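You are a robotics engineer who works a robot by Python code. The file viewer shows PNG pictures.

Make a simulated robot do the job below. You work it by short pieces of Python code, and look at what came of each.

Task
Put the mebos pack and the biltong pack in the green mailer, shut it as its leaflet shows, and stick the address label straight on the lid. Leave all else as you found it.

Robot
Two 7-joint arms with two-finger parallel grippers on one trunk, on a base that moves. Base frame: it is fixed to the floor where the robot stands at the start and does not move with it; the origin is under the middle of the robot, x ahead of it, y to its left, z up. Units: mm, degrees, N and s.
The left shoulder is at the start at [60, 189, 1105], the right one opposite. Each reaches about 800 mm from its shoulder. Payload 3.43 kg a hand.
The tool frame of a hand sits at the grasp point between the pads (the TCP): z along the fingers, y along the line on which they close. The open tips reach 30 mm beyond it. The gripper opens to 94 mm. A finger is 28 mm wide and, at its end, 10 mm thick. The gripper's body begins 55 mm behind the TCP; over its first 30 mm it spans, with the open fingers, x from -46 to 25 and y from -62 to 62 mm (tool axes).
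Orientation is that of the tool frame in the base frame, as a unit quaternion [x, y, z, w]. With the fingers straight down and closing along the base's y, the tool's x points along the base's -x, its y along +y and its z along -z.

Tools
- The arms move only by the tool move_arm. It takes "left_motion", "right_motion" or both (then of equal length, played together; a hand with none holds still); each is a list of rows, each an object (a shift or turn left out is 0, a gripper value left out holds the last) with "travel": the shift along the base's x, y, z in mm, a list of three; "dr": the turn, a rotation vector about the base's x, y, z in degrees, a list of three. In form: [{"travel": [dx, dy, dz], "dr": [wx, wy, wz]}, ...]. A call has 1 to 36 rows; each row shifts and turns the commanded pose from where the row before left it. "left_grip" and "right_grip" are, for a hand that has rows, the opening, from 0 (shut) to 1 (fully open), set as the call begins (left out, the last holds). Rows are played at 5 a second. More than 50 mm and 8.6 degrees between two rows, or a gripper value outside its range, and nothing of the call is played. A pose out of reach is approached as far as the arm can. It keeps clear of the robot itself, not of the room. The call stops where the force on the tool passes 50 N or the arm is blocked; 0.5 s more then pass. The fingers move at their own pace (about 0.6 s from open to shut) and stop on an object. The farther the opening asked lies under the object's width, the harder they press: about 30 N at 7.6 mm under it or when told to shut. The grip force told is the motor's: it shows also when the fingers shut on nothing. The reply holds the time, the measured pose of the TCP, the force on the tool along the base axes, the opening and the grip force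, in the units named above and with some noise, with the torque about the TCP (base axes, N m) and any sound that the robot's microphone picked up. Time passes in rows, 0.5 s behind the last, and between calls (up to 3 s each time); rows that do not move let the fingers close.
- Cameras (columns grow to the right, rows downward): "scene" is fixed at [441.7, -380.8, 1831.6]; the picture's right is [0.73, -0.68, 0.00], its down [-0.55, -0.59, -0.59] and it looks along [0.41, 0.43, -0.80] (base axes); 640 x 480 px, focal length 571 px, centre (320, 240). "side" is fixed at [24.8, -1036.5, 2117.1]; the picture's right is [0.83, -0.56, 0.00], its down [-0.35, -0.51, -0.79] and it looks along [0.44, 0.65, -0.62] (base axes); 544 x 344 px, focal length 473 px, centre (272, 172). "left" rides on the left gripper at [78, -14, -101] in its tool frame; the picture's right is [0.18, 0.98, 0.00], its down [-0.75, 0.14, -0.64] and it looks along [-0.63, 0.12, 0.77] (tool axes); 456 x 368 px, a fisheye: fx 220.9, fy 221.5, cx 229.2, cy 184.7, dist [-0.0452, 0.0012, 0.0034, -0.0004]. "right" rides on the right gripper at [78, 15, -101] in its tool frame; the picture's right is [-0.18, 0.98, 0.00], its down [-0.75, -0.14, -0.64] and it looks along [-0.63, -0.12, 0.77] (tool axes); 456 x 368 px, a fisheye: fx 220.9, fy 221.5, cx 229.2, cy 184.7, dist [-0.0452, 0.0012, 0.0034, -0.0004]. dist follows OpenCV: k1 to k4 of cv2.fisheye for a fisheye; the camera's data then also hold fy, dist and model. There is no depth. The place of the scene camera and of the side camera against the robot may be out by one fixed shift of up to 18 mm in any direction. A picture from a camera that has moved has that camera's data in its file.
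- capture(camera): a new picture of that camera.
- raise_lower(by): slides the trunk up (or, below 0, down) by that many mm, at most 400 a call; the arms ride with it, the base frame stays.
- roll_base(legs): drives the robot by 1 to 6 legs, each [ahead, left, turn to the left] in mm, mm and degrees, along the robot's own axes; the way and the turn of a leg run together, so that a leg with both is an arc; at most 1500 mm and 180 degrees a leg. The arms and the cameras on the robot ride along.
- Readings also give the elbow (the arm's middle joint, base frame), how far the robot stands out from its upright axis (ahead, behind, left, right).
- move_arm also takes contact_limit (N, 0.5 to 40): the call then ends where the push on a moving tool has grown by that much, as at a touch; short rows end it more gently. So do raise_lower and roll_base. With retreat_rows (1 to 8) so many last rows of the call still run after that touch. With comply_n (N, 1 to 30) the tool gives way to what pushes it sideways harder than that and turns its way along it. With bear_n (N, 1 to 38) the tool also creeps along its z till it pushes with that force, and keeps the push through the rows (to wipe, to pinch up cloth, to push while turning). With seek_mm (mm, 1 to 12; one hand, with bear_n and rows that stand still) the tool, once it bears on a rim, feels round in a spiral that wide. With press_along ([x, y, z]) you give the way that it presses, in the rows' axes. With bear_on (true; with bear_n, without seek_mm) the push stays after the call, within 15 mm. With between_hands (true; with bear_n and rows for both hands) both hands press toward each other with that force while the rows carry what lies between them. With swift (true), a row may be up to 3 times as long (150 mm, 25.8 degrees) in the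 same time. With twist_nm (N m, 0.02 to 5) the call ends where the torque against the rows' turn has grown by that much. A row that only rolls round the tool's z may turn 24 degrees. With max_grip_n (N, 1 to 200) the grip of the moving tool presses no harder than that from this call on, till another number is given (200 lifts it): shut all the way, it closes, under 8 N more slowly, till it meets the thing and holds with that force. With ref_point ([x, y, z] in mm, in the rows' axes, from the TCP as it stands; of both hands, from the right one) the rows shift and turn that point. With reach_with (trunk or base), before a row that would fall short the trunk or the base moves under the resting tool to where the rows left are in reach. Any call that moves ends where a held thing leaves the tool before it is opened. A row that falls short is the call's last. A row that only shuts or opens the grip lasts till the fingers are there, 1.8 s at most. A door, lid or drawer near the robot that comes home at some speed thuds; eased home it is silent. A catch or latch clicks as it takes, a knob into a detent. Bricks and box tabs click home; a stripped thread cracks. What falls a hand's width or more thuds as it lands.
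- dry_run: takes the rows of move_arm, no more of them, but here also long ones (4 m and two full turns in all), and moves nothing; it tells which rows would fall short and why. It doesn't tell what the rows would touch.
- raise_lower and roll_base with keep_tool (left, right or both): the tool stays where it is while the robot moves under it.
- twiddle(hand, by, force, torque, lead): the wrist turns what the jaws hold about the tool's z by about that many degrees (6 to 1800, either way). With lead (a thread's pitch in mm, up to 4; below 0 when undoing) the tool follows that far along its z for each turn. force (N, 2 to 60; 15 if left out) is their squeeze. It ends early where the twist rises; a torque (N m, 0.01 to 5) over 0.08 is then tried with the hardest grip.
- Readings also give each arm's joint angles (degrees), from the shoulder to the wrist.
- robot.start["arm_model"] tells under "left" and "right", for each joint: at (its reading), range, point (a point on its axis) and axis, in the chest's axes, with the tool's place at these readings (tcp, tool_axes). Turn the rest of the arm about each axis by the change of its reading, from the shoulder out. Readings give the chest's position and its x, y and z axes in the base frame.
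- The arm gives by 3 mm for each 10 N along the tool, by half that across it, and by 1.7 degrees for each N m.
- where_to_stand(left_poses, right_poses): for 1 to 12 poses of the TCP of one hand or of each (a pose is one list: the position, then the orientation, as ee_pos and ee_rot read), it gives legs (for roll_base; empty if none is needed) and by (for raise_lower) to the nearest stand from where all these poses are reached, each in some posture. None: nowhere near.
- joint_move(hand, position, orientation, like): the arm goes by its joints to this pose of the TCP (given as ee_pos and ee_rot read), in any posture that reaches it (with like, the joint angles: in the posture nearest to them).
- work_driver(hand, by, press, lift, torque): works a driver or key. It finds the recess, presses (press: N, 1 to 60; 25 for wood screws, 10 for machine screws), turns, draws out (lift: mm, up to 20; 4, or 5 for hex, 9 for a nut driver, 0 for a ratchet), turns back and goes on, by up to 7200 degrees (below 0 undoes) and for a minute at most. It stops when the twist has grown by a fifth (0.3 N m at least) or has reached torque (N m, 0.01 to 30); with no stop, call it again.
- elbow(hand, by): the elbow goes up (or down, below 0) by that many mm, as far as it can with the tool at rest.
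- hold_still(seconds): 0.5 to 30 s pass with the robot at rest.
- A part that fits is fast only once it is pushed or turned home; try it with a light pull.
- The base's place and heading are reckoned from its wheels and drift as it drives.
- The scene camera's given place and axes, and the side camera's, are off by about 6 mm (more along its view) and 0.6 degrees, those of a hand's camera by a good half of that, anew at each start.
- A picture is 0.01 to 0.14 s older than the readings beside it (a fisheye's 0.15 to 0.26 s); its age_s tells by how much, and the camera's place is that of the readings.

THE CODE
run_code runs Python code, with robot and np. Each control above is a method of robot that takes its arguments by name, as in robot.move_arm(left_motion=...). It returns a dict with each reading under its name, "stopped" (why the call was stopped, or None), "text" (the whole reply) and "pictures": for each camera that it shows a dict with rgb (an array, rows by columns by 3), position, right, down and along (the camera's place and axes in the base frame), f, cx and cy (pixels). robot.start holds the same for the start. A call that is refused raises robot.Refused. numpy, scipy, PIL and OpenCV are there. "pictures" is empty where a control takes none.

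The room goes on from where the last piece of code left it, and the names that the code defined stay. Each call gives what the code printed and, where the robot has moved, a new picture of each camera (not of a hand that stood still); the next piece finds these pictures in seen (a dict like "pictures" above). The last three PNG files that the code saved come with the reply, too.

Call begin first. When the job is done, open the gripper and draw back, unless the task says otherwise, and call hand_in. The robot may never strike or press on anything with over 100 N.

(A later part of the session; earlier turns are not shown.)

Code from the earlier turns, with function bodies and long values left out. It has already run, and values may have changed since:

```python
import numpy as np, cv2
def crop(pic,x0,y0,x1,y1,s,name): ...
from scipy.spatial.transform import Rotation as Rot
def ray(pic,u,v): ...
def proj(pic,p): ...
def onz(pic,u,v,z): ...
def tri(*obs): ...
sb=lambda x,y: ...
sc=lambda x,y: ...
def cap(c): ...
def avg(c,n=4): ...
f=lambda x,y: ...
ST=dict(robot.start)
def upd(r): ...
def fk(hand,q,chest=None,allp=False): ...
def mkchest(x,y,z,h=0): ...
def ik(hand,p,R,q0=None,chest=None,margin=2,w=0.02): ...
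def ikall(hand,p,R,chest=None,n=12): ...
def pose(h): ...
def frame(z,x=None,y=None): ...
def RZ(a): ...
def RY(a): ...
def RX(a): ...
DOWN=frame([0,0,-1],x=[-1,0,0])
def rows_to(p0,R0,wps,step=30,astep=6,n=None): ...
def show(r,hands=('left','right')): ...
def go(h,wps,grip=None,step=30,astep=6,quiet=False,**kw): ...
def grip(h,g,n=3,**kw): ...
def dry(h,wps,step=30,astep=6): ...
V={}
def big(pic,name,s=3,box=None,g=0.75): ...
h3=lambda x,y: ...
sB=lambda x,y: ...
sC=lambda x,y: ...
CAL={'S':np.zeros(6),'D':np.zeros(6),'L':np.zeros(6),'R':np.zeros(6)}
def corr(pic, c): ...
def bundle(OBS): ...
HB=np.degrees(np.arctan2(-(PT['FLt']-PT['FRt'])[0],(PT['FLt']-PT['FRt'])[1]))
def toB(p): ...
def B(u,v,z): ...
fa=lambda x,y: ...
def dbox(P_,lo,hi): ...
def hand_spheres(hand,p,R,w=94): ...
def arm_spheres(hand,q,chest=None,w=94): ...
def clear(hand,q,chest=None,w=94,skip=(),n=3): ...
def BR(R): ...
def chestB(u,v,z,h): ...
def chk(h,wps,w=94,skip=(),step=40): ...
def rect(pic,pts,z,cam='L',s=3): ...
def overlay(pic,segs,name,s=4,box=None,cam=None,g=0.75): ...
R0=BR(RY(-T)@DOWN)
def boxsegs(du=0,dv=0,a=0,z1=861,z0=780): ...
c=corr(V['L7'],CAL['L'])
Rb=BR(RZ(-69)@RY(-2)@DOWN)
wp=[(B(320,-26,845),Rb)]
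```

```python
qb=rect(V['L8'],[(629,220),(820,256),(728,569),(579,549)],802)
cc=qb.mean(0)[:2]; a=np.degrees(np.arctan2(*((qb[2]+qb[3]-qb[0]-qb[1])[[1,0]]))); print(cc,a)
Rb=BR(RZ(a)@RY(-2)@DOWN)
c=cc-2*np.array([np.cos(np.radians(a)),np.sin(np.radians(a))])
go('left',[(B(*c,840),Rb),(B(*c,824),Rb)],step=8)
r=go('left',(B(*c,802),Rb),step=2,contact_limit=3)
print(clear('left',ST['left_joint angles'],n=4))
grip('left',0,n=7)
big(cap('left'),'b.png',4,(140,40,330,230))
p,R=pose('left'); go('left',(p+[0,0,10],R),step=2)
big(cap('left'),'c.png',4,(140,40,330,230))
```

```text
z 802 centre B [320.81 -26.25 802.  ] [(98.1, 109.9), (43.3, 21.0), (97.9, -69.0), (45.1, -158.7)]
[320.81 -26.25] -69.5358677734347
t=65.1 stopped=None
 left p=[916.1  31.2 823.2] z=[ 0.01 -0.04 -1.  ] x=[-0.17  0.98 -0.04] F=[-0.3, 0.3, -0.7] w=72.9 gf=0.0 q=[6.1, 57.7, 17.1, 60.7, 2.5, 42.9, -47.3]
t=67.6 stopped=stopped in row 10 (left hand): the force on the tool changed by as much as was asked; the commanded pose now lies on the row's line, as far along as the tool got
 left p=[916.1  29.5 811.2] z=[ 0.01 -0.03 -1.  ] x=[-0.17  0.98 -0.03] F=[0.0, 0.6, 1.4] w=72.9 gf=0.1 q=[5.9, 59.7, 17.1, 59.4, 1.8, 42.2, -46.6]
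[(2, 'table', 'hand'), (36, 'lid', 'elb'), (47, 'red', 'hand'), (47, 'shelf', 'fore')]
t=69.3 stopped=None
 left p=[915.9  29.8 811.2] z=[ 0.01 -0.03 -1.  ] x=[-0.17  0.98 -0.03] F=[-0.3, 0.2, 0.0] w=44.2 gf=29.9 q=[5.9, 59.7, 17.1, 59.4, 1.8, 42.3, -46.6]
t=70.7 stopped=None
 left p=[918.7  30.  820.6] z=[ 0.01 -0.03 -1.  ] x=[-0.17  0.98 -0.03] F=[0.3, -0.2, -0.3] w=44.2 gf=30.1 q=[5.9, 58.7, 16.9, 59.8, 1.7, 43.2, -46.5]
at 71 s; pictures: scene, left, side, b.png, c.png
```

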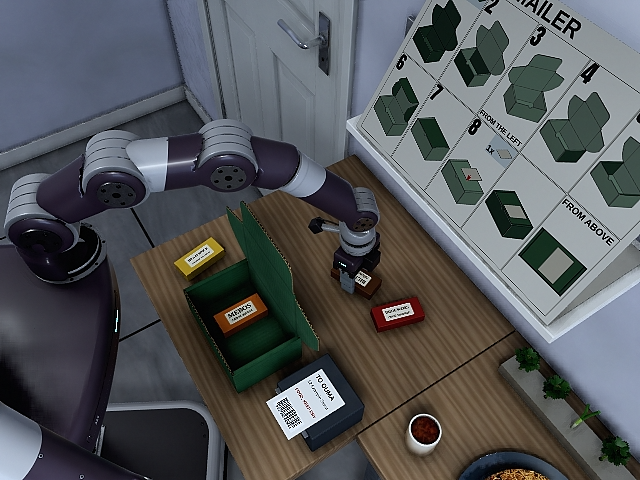

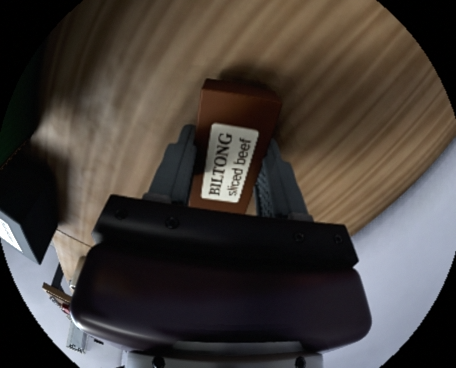

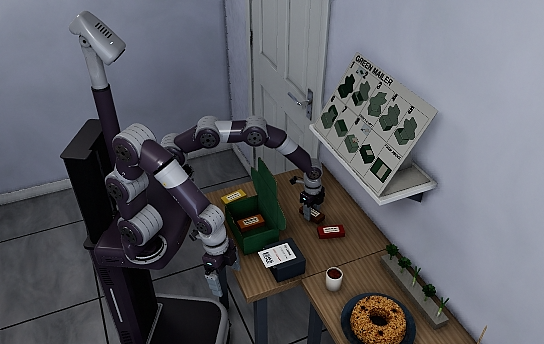

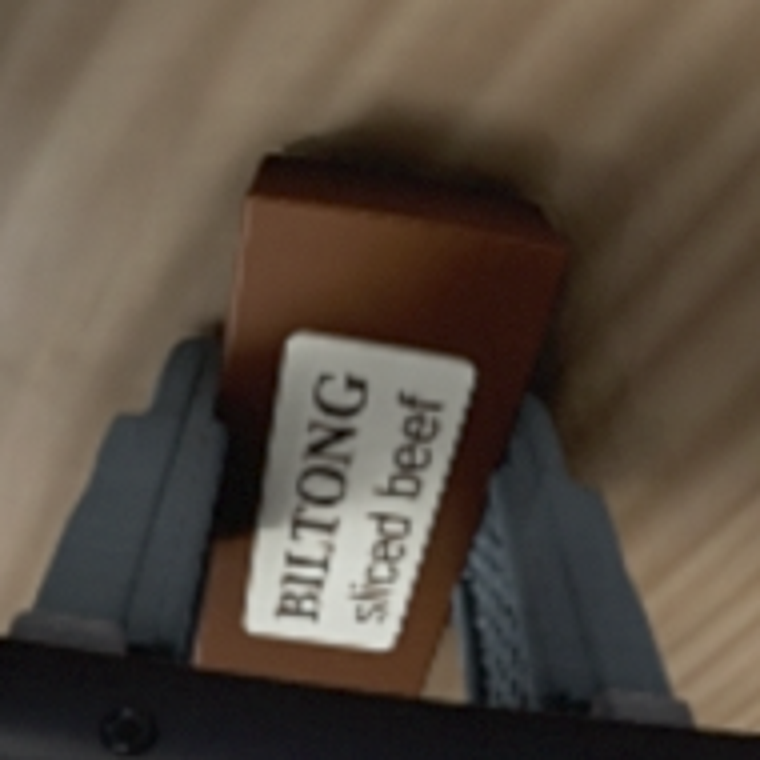

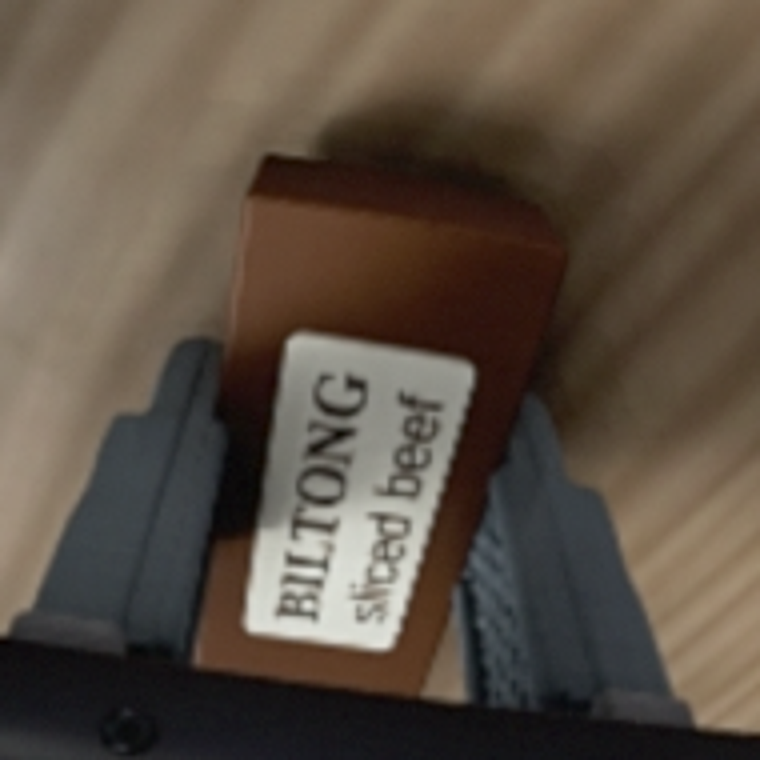

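```python
r=go('left',[(B(315,-10,838),Rb),(B(298,60,848),Rb),(B(285,170,860),Rb)],step=18,astep=5)
if not r['stopped']: r=go('left',[(B(250,265,920),BR(RZ(-20)@RY(-6)@DOWN)),(B(110,275,940),R0),(B(50,220,940),R0)],step=22,astep=5)
if not r['stopped']: r=go('left',[(B(50,26,930),R0),(B(62,-33,910),R0)],step=20,astep=5)
wp=[(B(75,-33,870),R0),(B(76,-33,812),R0)]
chk('left',wp,50,skip=('table',)); dry('left',wp)
V['L9']=avg('left',2); overlay(V['L9'],boxsegs(),'a.png',3,(0,0,456,260),'L',0.6)
```

```text
t=73.9 stopped=None
 left p=[915.7 228.6 860.2] z=[ 0.   -0.04 -1.  ] x=[-0.18  0.98 -0.04] F=[0.4, -0.6, -0.4] w=44.2 gf=29.7 q=[28.2, 36.8, 26.9, 82.7, 3.9, 33.0, -70.5]
t=78.7 stopped=None
 left p=[698.2 318.1 938.8] z=[ 0.03 -0.   -1.  ] x=[-0.98  0.18 -0.03] F=[-0.4, 0.2, -1.6] w=44.2 gf=30.3 q=[37.4, -8.0, 35.1, 135.2, 0.1, 15.6, -7.6]
t=82.2 stopped=None
 left p=[658.2  67.9 910.3] z=[ 0.04 -0.01 -1.  ] x=[-0.98  0.18 -0.04] F=[0.3, -0.4, -0.7] w=44.2 gf=29.4 q=[-17.9, 10.8, 34.4, 112.2, -3.5, 21.0, 51.2]
worst (7, 'wr', 'hand', array([ 76., -33., 812.])) end q [-15.5  27.3  41.4 100.8  -8.7   9.2  54.2]
every row is in reach
at 82 s; pictures: scene, left, side, a.png
```

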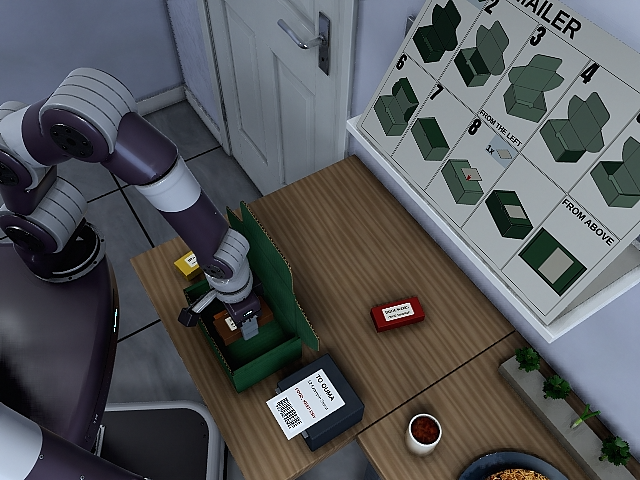

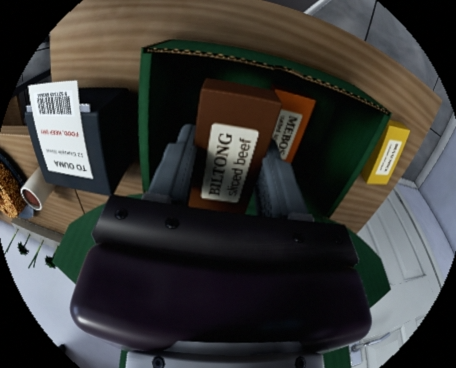

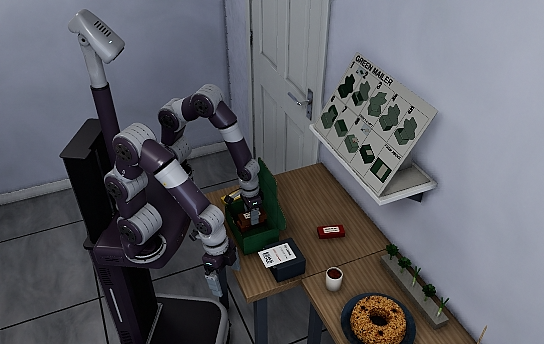

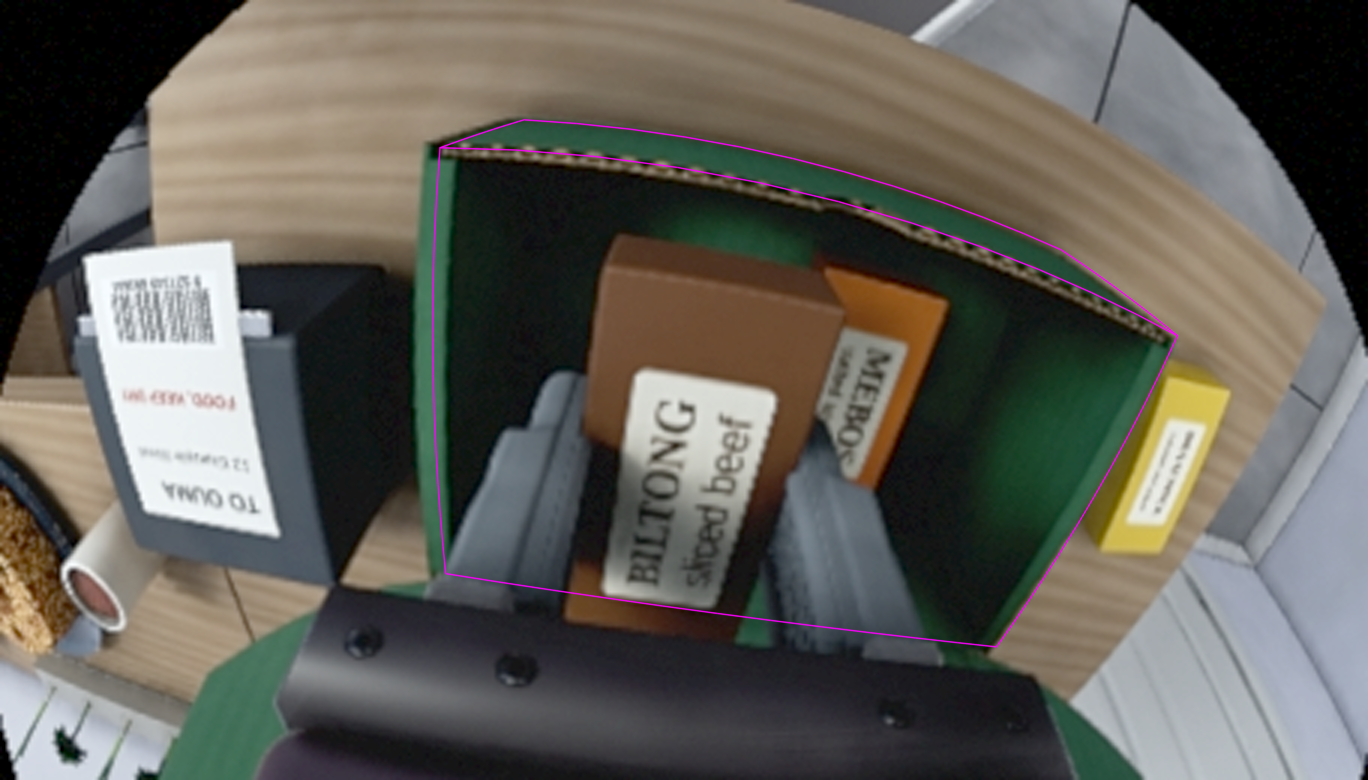

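```python
go('left',[(B(75,-34,870),R0)],step=12)
go('left',[(B(76,-34,832),R0)],step=8,contact_limit=4)
r=go('left',[(B(76,-34,808),R0)],step=2,contact_limit=3)
big(cap('left'),'a.png',3,(0,0,456,260),0.6)
if pose('left')[0][2]<817:
    grip('left',0.54,n=3)
    go('left',[(B(75,-34,860),R0)],step=8)
    go('left',[(B(55,0,930),R0)],step=15,grip=1)
    V['L10']=avg('left',2); overlay(V['L10'],boxsegs(),'b.png',3,(0,0,456,260),'L',0.6)
```

```text
t=83.4 stopped=None
 left p=[674.2  63.8 869.8] z=[ 0.03 -0.01 -1.  ] x=[-0.98  0.18 -0.03] F=[-0.9, 0.5, -0.3] w=44.2 gf=29.8 q=[-15.7, 18.2, 36.8, 107.3, -4.1, 16.4, 49.6]
t=85.3 stopped=None
 left p=[674.   63.3 832.9] z=[ 0.03  0.   -1.  ] x=[-0.98  0.18 -0.03] F=[-0.2, -0.1, -0.5] w=44.2 gf=29.7 q=[-16.0, 24.0, 39.7, 103.2, -7.9, 12.0, 53.8]
t=88.2 stopped=stopped in row 12 (left hand): the force on the tool changed by as much as was asked; the commanded pose now lies on the row's line, as far along as the tool got
 left p=[674.9  63.1 813.9] z=[ 0.04 -0.   -1.  ] x=[-0.98  0.17 -0.04] F=[-0.2, 0.1, -0.8] w=44.2 gf=29.6 q=[-16.1, 26.5, 41.8, 100.9, -10.7, 9.6, 57.2]
t=89.7 stopped=None
 left p=[675.6  63.4 813.9] z=[ 0.04 -0.   -1.  ] x=[-0.98  0.17 -0.04] F=[-0.2, -0.4, 1.2] w=51.1 gf=0.0 q=[-15.9, 26.6, 41.7, 100.9, -10.6, 9.5, 56.8]
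t=91.2 stopped=None
 left p=[673.8  64.8 860.3] z=[ 0.04 -0.01 -1.  ] x=[-0.98  0.18 -0.04] F=[-0.2, -0.5, -0.2] w=51.1 gf=0.1 q=[-15.9, 19.6, 37.8, 106.5, -5.9, 14.6, 51.8]
t=93.0 stopped=None
 left p=[660.6 101.9 928.3] z=[ 0.03 -0.01 -1.  ] x=[-0.98  0.18 -0.03] F=[0.3, -0.6, -1.2] w=93.9 gf=0.0 q=[-13.7, 4.5, 34.1, 118.6, -3.2, 21.2, 46.8]
at 93 s; pictures: scene, left, side, a.png, b.png
```

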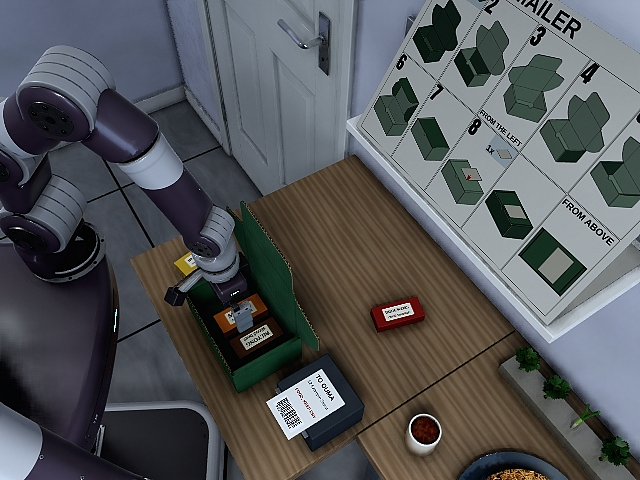

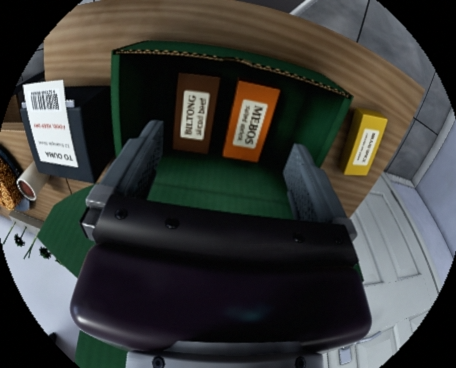

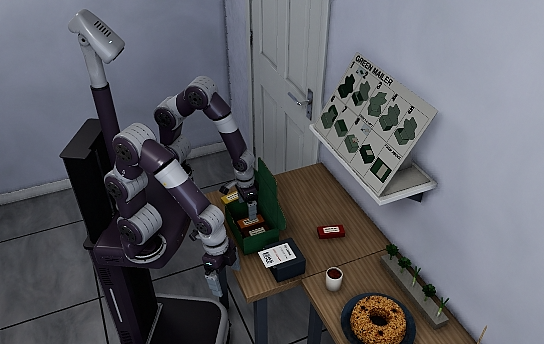

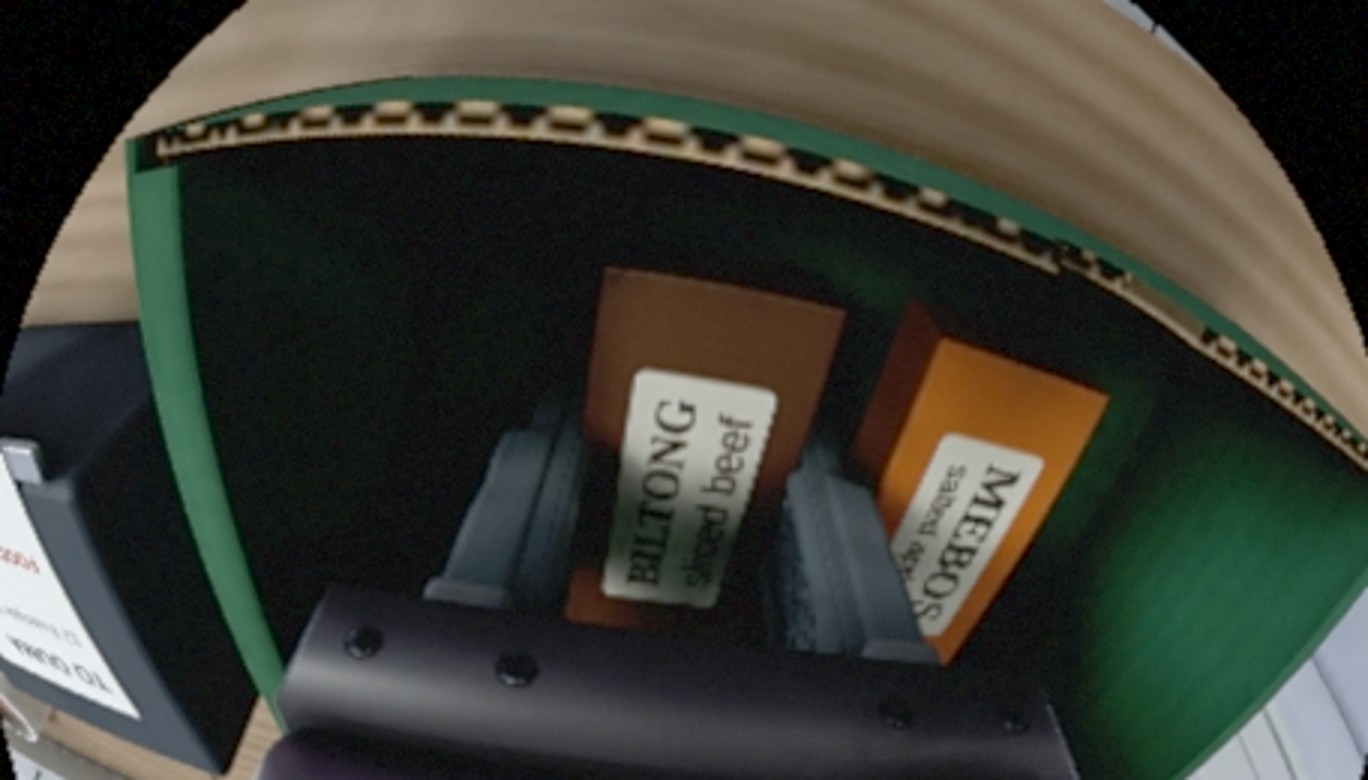

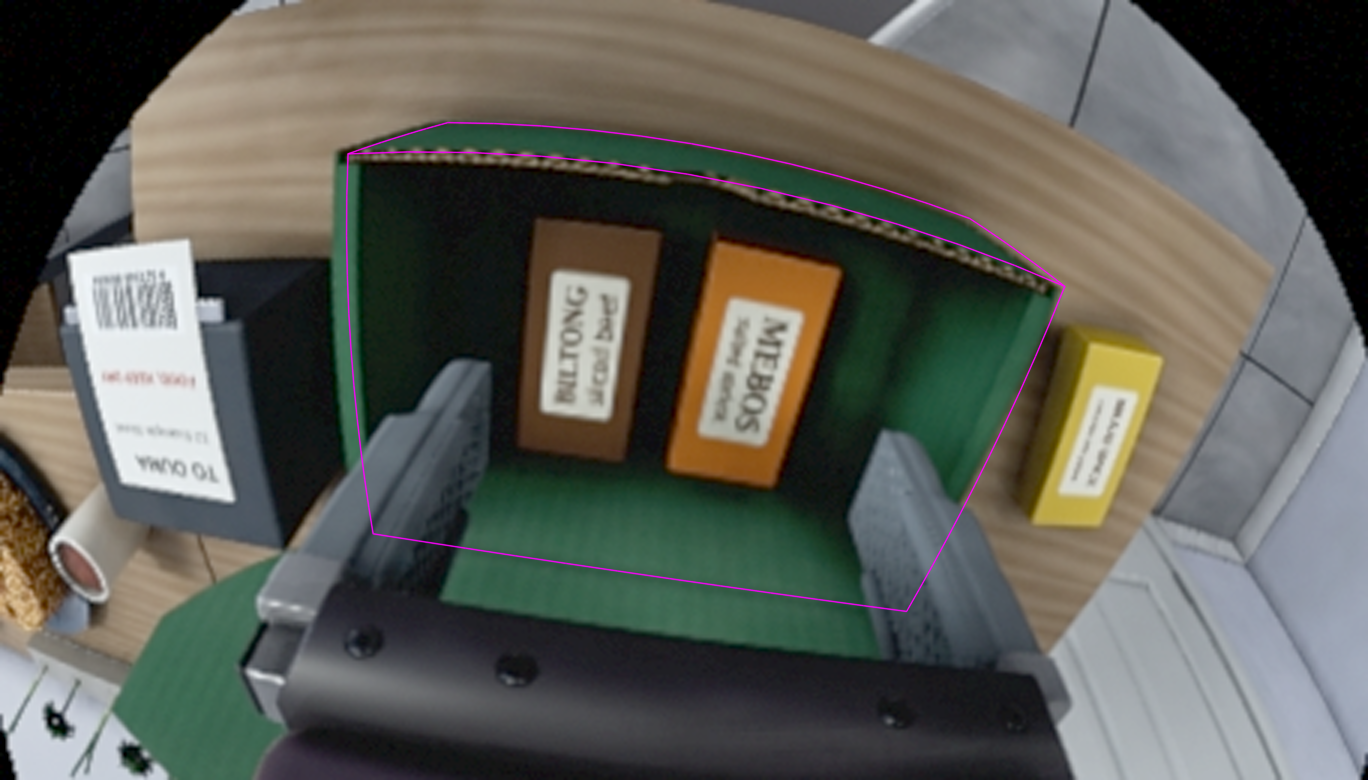

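```python
def side(h,pitch=35,yaw=0,up=True):
    # fingers point inward (toward the box's middle), pitched down, yawed forward; closing along u
    s=1 if h=='left' else -1
    z=RZ(s*yaw)@np.array([0,-s*np.cos(np.radians(pitch)),-np.sin(np.radians(pitch))])
    return BR(frame(z,x=[0,0,1 if up else -1]))
for ch in [(-380,0,1105,0),(-340,0,1105,0),(-340,0,1180,0)]:
    c=chestB(*ch); print(ch)
    for h,s in (('left',1),('right',-1)):
        for nm,p,R in [('hold',B(137,s*65,1035),side(h,40)),('push0',B(155,s*160,950),side(h,30,0)),('push1',B(92,s*80,950),side(h,30,15))]:
            for up in (1,):
                qs=ikall(h,p,R,c,8)
                print('  ',h,nm,[q for q in qs][:2])
```

```text
(-380, 0, 1105, 0)
   left hold [array([   4.2,   42.4,   -2.1,   91.8, -124. ,  -67.1, -126.4]), array([   4.2,   22.9,   40. ,   62.2, -126.2,  -71.2, -120.3])]
   left push0 [array([  17.4,   60.9,   -0.4,   78. , -122.4,  -78.4, -139.6]), array([  17.4,   44.9,   37.3,   49.3, -123.4,  -82.1, -133.8])]
   left push1 [array([   9.7,   41.8,    9.6,  109.4,  -95.9,  -60.1, -157.7]), array([   9.7,   13.5,   63.3,   71. , -103. ,  -62.3, -143.1])]
   right hold [array([   4.1,   42.3,   -2.1,   91.9, -123.9,  -67. , -126.4]), array([   4.1,   22.8,   40. ,   62.3, -126.1,  -71.1, -120.3])]
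   right push0 [array([  17.3,   60.8,   -0.4,   78.1, -122.4,  -78.3, -139.6]), array([  17.3,   44.7,   37.4,   49.4, -123.4,  -82. , -133.8])]
   right push1 [array([   9.6,   41.7,    9.6,  109.5,  -95.8,  -60. , -157.7]), array([   9.6,   13.4,   63.3,   71.1, -103. ,  -62.2, -143.1])]
(-340, 0, 1105, 0)
   left hold [array([   4.6,   35.7,   -0.1,  102.3, -122. ,  -64.2, -132. ]), array([   4.6,   13.1,   46. ,   70.6, -125. ,  -68.7, -124.5])]
   left push0 [array([  18.8,   54.2,    2.6,   88.9, -122. ,  -75.2, -146.5]), array([  18.8,   34.9,   45.5,   57.1, -123.6,  -79.7, -139.4])]
   left push1 [array([  10.9,   37.2,   12.7,  117.2,  -93.4,  -59.9, -165. ]), array([  10.9,    4.7,   69.4,   77.7, -101.9,  -62. , -147.6])]
   right hold [array([   4.5,   35.6,   -0.1,  102.4, -121.9,  -64.1, -131.9]), array([   4.5,   13. ,   46. ,   70.7, -124.9,  -68.7, -124.4])]
   right push0 [array([  18.8,   54.1,    2.7,   89.1, -122. ,  -75.1, -146.6]), array([  18.8,   34.8,   45.5,   57.2, -123.5,  -79.6, -139.4])]
   right push1 [array([  10.8,   37.1,   12.7,  117.3,  -93.3,  -59.9, -165. ]), array([  10.8,    4.6,   69.4,   77.7, -101.8,  -61.9, -147.6])]
(-340, 0, 1180, 0)
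   left hold [array([   4.6,   43.7,    3.2,  101.7, -117. ,  -59. , -142.5]), array([   4.6,   20.3,   51. ,   67.7, -121.5,  -63.6, -133. ])]
   left push0 [array([  18.8,   64.5,    4.1,   83.4, -120.5,  -71.9, -152.1]), array([  18.8,   46.8,   45.1,   51.8, -122.5,  -76.3, -144.7])]
   left push1 [array([  10.9,   37.6,   37.3,   96.5,  -90.9,  -59.8, -170. ]), array([  10.9,   17.8,   73.7,   68. ,  -97.8,  -60.7, -156.2])]
   right hold [array([   4.5,   43.6,    3.2,  101.7, -116.9,  -58.9, -142.5]), array([   4.5,   20.2,   51. ,   67.8, -121.5,  -63.5, -133. ])]
   right push0 [array([  18.8,   64.4,    4.1,   83.6, -120.4,  -71.9, -152.1]), array([  18.8,   46.7,   45.2,   51.9, -122.4,  -76.2, -144.7])]
   right push1 [array([  10.8,   37.4,   37.4,   96.6,  -90.8,  -59.7, -170. ]), array([  10.8,   17.6,   73.7,   68.1,  -97.7,  -60.6, -156.2])]
at 93 s; pictures: none, as the robot has not moved
```

```python
go('left',[(B(55,60,950),R0),(B(55,230,960),R0)],step=25)
x,y,h=ST['robot x, y, heading']
tgt=B(-390,0,0)-np.array([x,y,0]); d=RZ(-h)@tgt; print(d,HB-h)
r=upd(robot.roll_base(legs=[[float(d[0]),float(d[1]),0],[0,0,float(HB-h)]])); show(r); print(r['robot x, y, heading'],toB(np.r_[r['robot x, y, heading'][:2],0]))
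go('left',(B(-30,190,1010),BR(RZ(-25)@RY(-35)@DOWN)))
go('right',(B(-30,-170,1010),BR(RZ(25)@RY(-35)@DOWN)))
V['L11']=avg('left',3); V['R11']=avg('right',3)
overlay(V['L11'],boxsegs(),'a.png',3,(0,0,456,260),'L',0.6); overlay(V['R11'],boxsegs(),'b.png',3,(0,0,456,260),'R',0.6)
```

```text
t=95.9 stopped=None
 left p=[701.9 328.8 961.9] z=[ 0.03 -0.01 -1.  ] x=[-0.98  0.18 -0.03] F=[0.6, -0.4, -0.1] w=93.9 gf=0.0 q=[40.9, -9.2, 32.1, 134.9, 1.8, 20.4, -12.3]
[-48.   -96.53   0.  ] 30.076532395000857
t=98.5 stopped=None
 left p=[498.3 462.4 961.4] z=[ 0.03  0.01 -1.  ] x=[-0.94 -0.34 -0.03] F=[0.0, -0.7, 0.3] w=93.9 gf=0.0 q=[40.6, -9.1, 32.1, 134.8, 1.9, 20.4, -12.2]
 right p=[ 505.4 -174.  1041.4] z=[ 0.15 -0.09 -0.99] x=[-0.85  0.49 -0.17] F=[0.0, 0.5, 0.1] w=93.9 gf=0.1 q=[22.1, -5.3, 18.5, 124.0, 0.6, 32.8, -2.6]
[221.3, 180.0, -9.9] [-391.1    -1.12    0.  ]
t=101.0 stopped=None
 left p=[ 610.7  302.2 1009.9] z=[ 0.47 -0.33 -0.82] x=[-0.67  0.48 -0.57] F=[0.3, 0.5, 0.0] w=93.9 gf=0.1 q=[13.9, -18.8, 37.8, 131.1, 86.5, 21.3, -119.9]
t=103.2 stopped=None
 right p=[ 547.1  -49.8 1009.6] z=[ 0.56  0.14 -0.82] x=[-0.79 -0.2  -0.58] F=[0.6, -0.1, 0.7] w=93.9 gf=0.1 q=[9.3, -18.9, 38.2, 132.5, 96.5, 18.6, -125.6]
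at 103 s; pictures: scene, right, left, side, a.png, b.png
```

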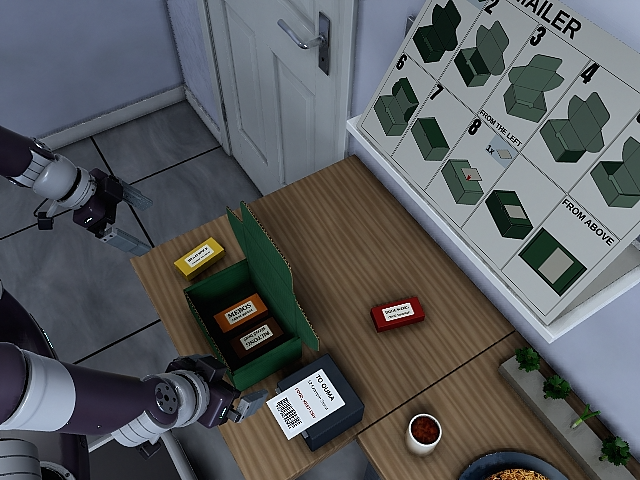

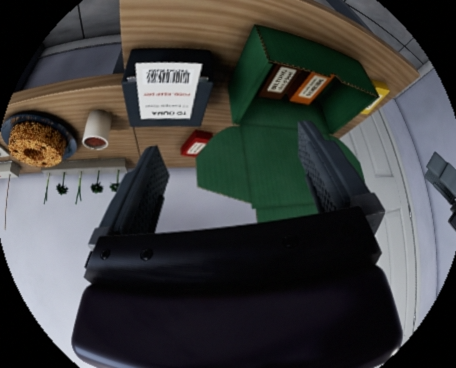

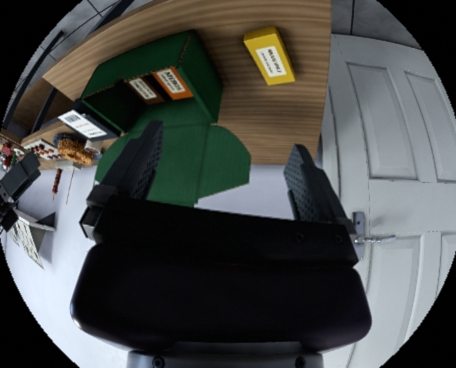

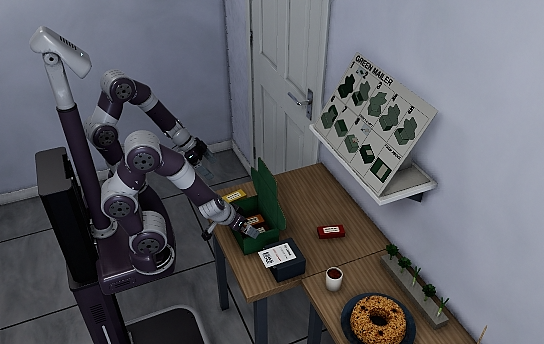

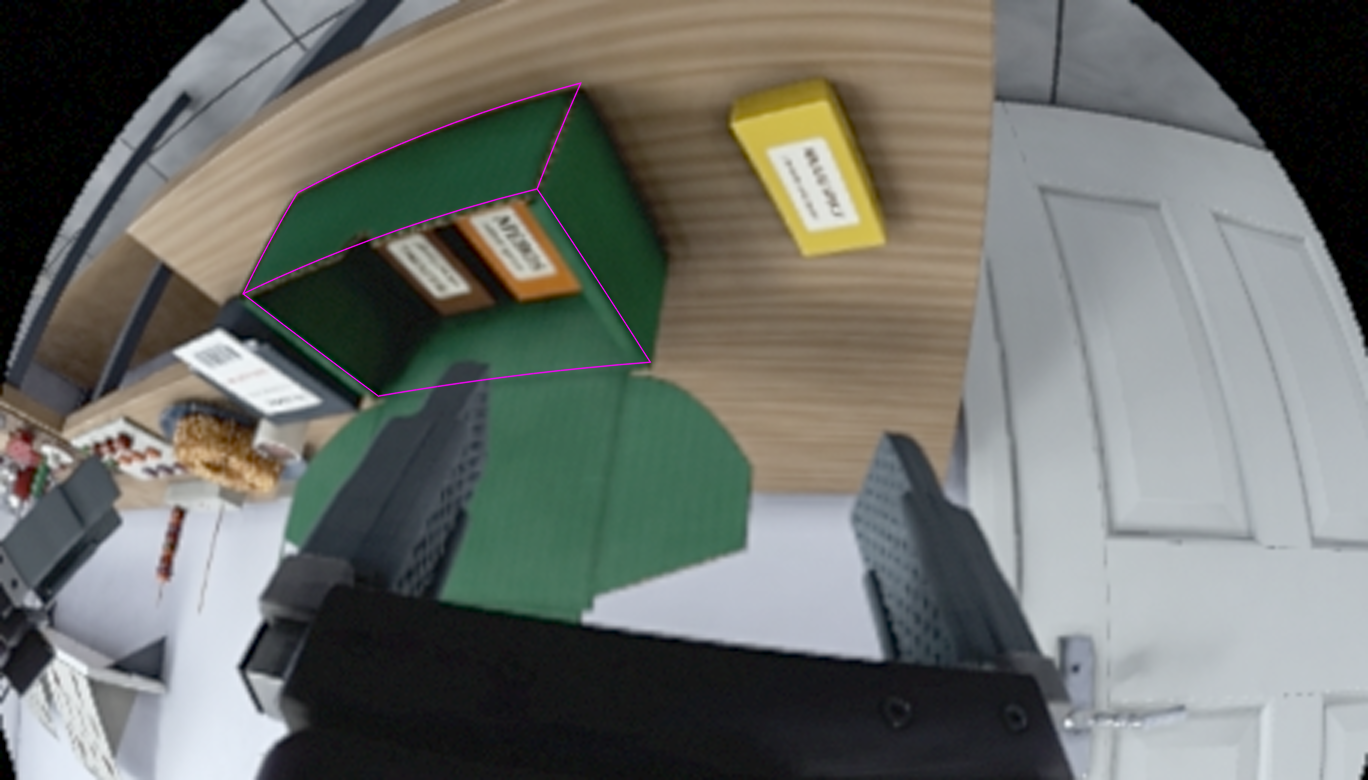

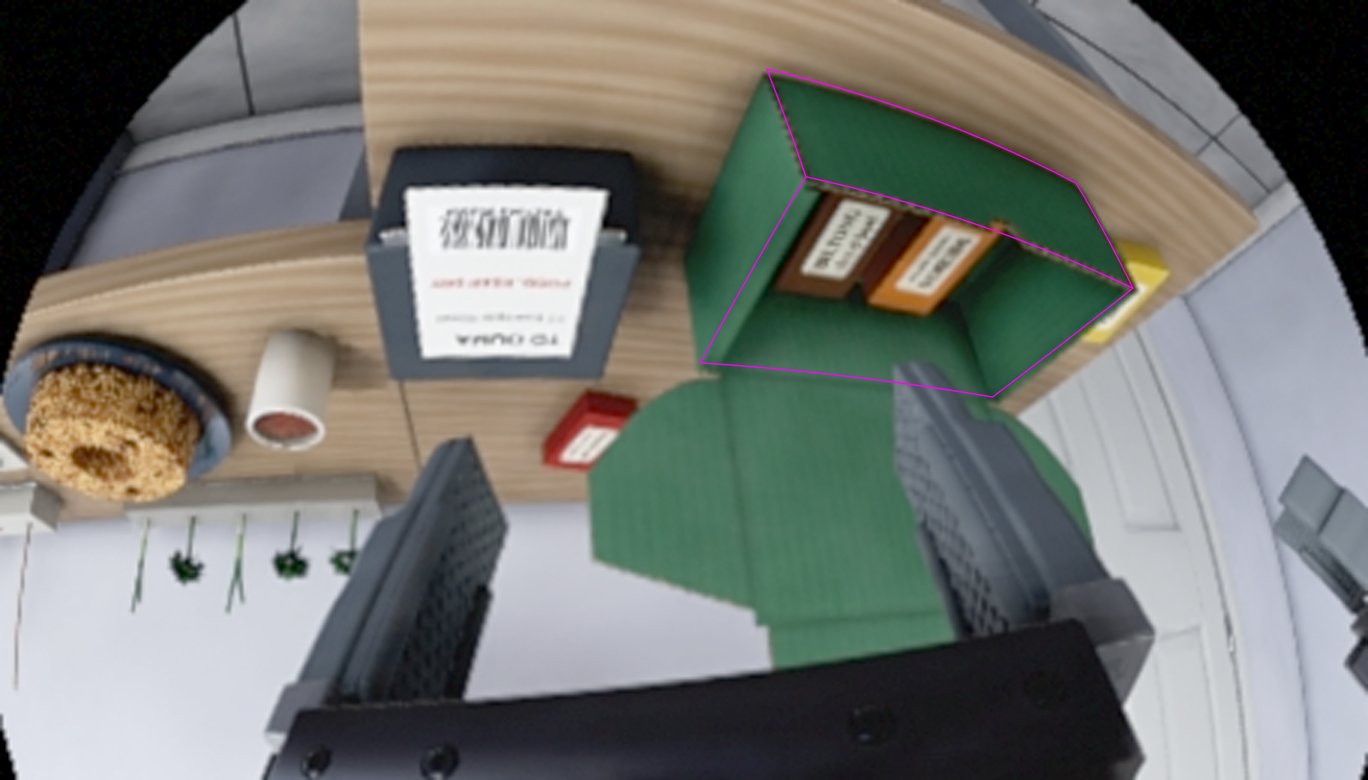

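```python
def quat(R): return Rot.from_matrix(R).as_quat().tolist()
def jpath(h,q1,n=10,w=94):
    q0=np.array(ST[h+'_joint angles'])
    for s in np.linspace(0,1,n+1):
        q=q0+(q1-q0)*s; p,R=fk(h,q); print('   ',toB(p).round(0),clear(h,q,None,w,n=1))
def jm(h,p,R,like):
    r=upd(robot.joint_move(hand=h,position=list(map(float,p)),orientation=quat(R),like=list(map(float,like)))); show(r,(h,)); return r
QT={}
for h,s in (('left',1),('right',-1)):
    go(h,(B(-20,s*290,1110),BR(RZ(-s*0)@RY(-45)@DOWN)))
    q,ep,er=ik(h,B(20,s*230,1110),side(h,30),[20,20,10,100,-120,-70,-130]); QT[h]=q; print(q,ep,er)
    jpath(h,q)
```

```text
t=104.7 stopped=None
 left p=[ 638.7  400.1 1109.3] z=[ 0.69 -0.12 -0.71] x=[-0.7   0.13 -0.71] F=[0.6, -0.7, -0.5] w=93.9 gf=0.0 q=[31.0, -17.7, 14.6, 138.8, 80.1, 21.6, -102.9]
[  31.6   25.5   10.    96.5 -132.6  -90.3 -140.7] 0.0 0.0
    [ -23.  290. 1112.] [(182, 'dust', 'hand')]
    [ -21.  341. 1103.] [(204, 'dust', 'hand')]
    [  -3.  392. 1117.] [(248, 'dust', 'hand')]
    [  33.  426. 1148.] [(276, 'dust', 'hand')]
    [  79.  432. 1184.] [(292, 'dust', 'hand')]
    [ 123.  408. 1211.] [(277, 'lid', 'hand')]
    [ 153.  361. 1221.] [(244, 'lid', 'hand')]
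    [ 158.  303. 1210.] [(195, 'lid', 'hand')]
    [ 134.  254. 1181.] [(135, 'lid', 'hand')]
    [  85.  226. 1143.] [(133, 'lid', 'hand')]
    [  20.  230. 1110.] [(121, 'dust', 'hand')]
t=106.3 stopped=None
 right p=[ 533.6 -171.1 1111.6] z=[ 0.69 -0.12 -0.71] x=[-0.7   0.12 -0.71] F=[-0.3, 0.3, 0.6] w=93.9 gf=0.1 q=[33.0, -17.2, 14.8, 138.8, 81.0, 23.1, -105.1]
[  32.4   25.4   10.2   96.9 -132.9  -90.2 -141.3] 0.0 0.0
    [ -22. -291. 1112.] [(182, 'dust', 'hand')]
    [ -23. -342. 1100.] [(204, 'dust', 'hand')]
    [  -7. -393. 1113.] [(224, 'printer', 'hand')]
    [  28. -429. 1142.] [(243, 'shelf', 'hand')]
    [  74. -438. 1178.] [(196, 'shelf', 'hand')]
    [ 120. -415. 1206.] [(161, 'shelf', 'hand')]
    [ 152. -368. 1217.] [(145, 'shelf', 'hand')]
    [ 159. -309. 1207.] [(121, 'shelf', 'hand')]
    [ 135. -257. 1179.] [(130, 'shelf', 'hand')]
    [  85. -228. 1142.] [(133, 'lid', 'hand')]
    [  20. -230. 1110.] [(121, 'dust', 'hand')]
at 106 s; pictures: scene, right, left, side
```

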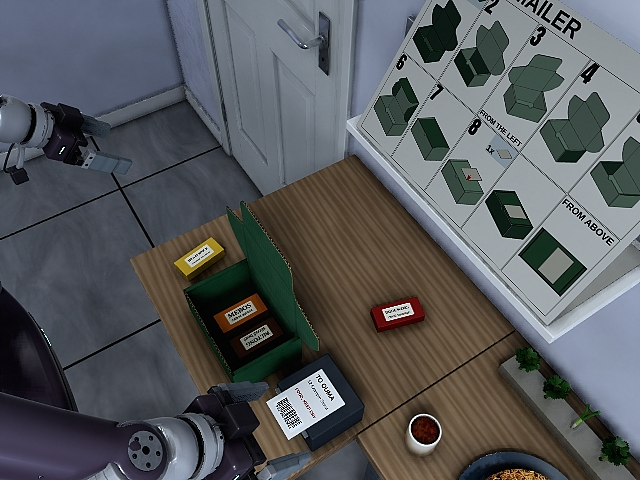

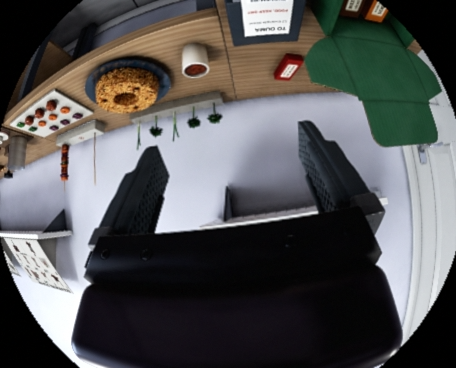

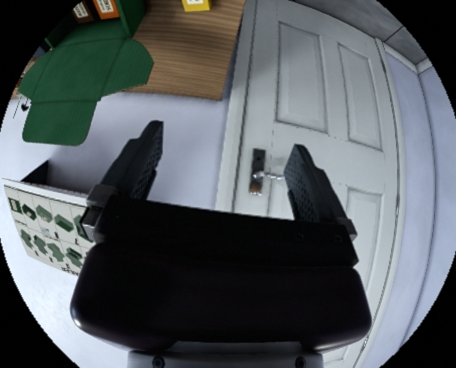

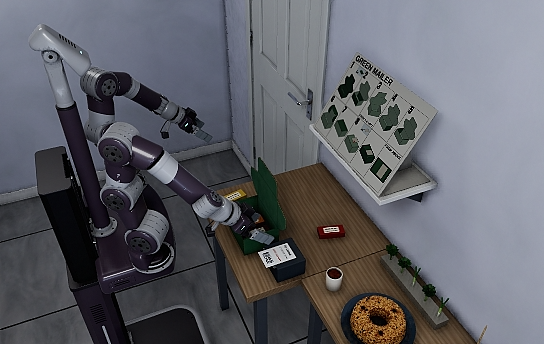

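```python
V['L12']=avg('left',3); V['R12']=avg('right',3)
for h,s in (('left',1),('right',-1)):
    jm(h,B(20,s*230,1110),side(h,30),QT[h])
V['L13']=avg('left',3); V['R13']=avg('right',3)
big(V['L13'],'a.png',3,(0,0,456,260),0.6); big(V['R13'],'b.png',3,(0,0,456,260),0.6)
im=np.concatenate([V['L12']['rgb'][0:170,0:190],V['R12']['rgb'][0:170,266:456]],1); big({'rgb':im},'c.png',4,None,0.6)
```

```text
t=110.8 stopped=None
 left p=[ 667.4  335.  1110.1] z=[-0.15 -0.85 -0.5 ] x=[-0.09 -0.49  0.87] F=[0.5, 0.7, 0.3] w=93.9 gf=0.1 q=[31.7, 21.8, 17.5, 93.0, -132.7, -90.1, -141.0]
t=115.5 stopped=None
 right p=[ 585.1 -119.8 1110.6] z=[ 0.16  0.85 -0.5 ] x=[0.09 0.49 0.87] F=[0.1, -0.1, 0.8] w=93.9 gf=0.1 q=[32.6, 24.9, 11.8, 96.5, -133.0, -89.9, -141.9]
at 116 s; pictures: scene, right, left, side, a.png, b.png, c.png
```

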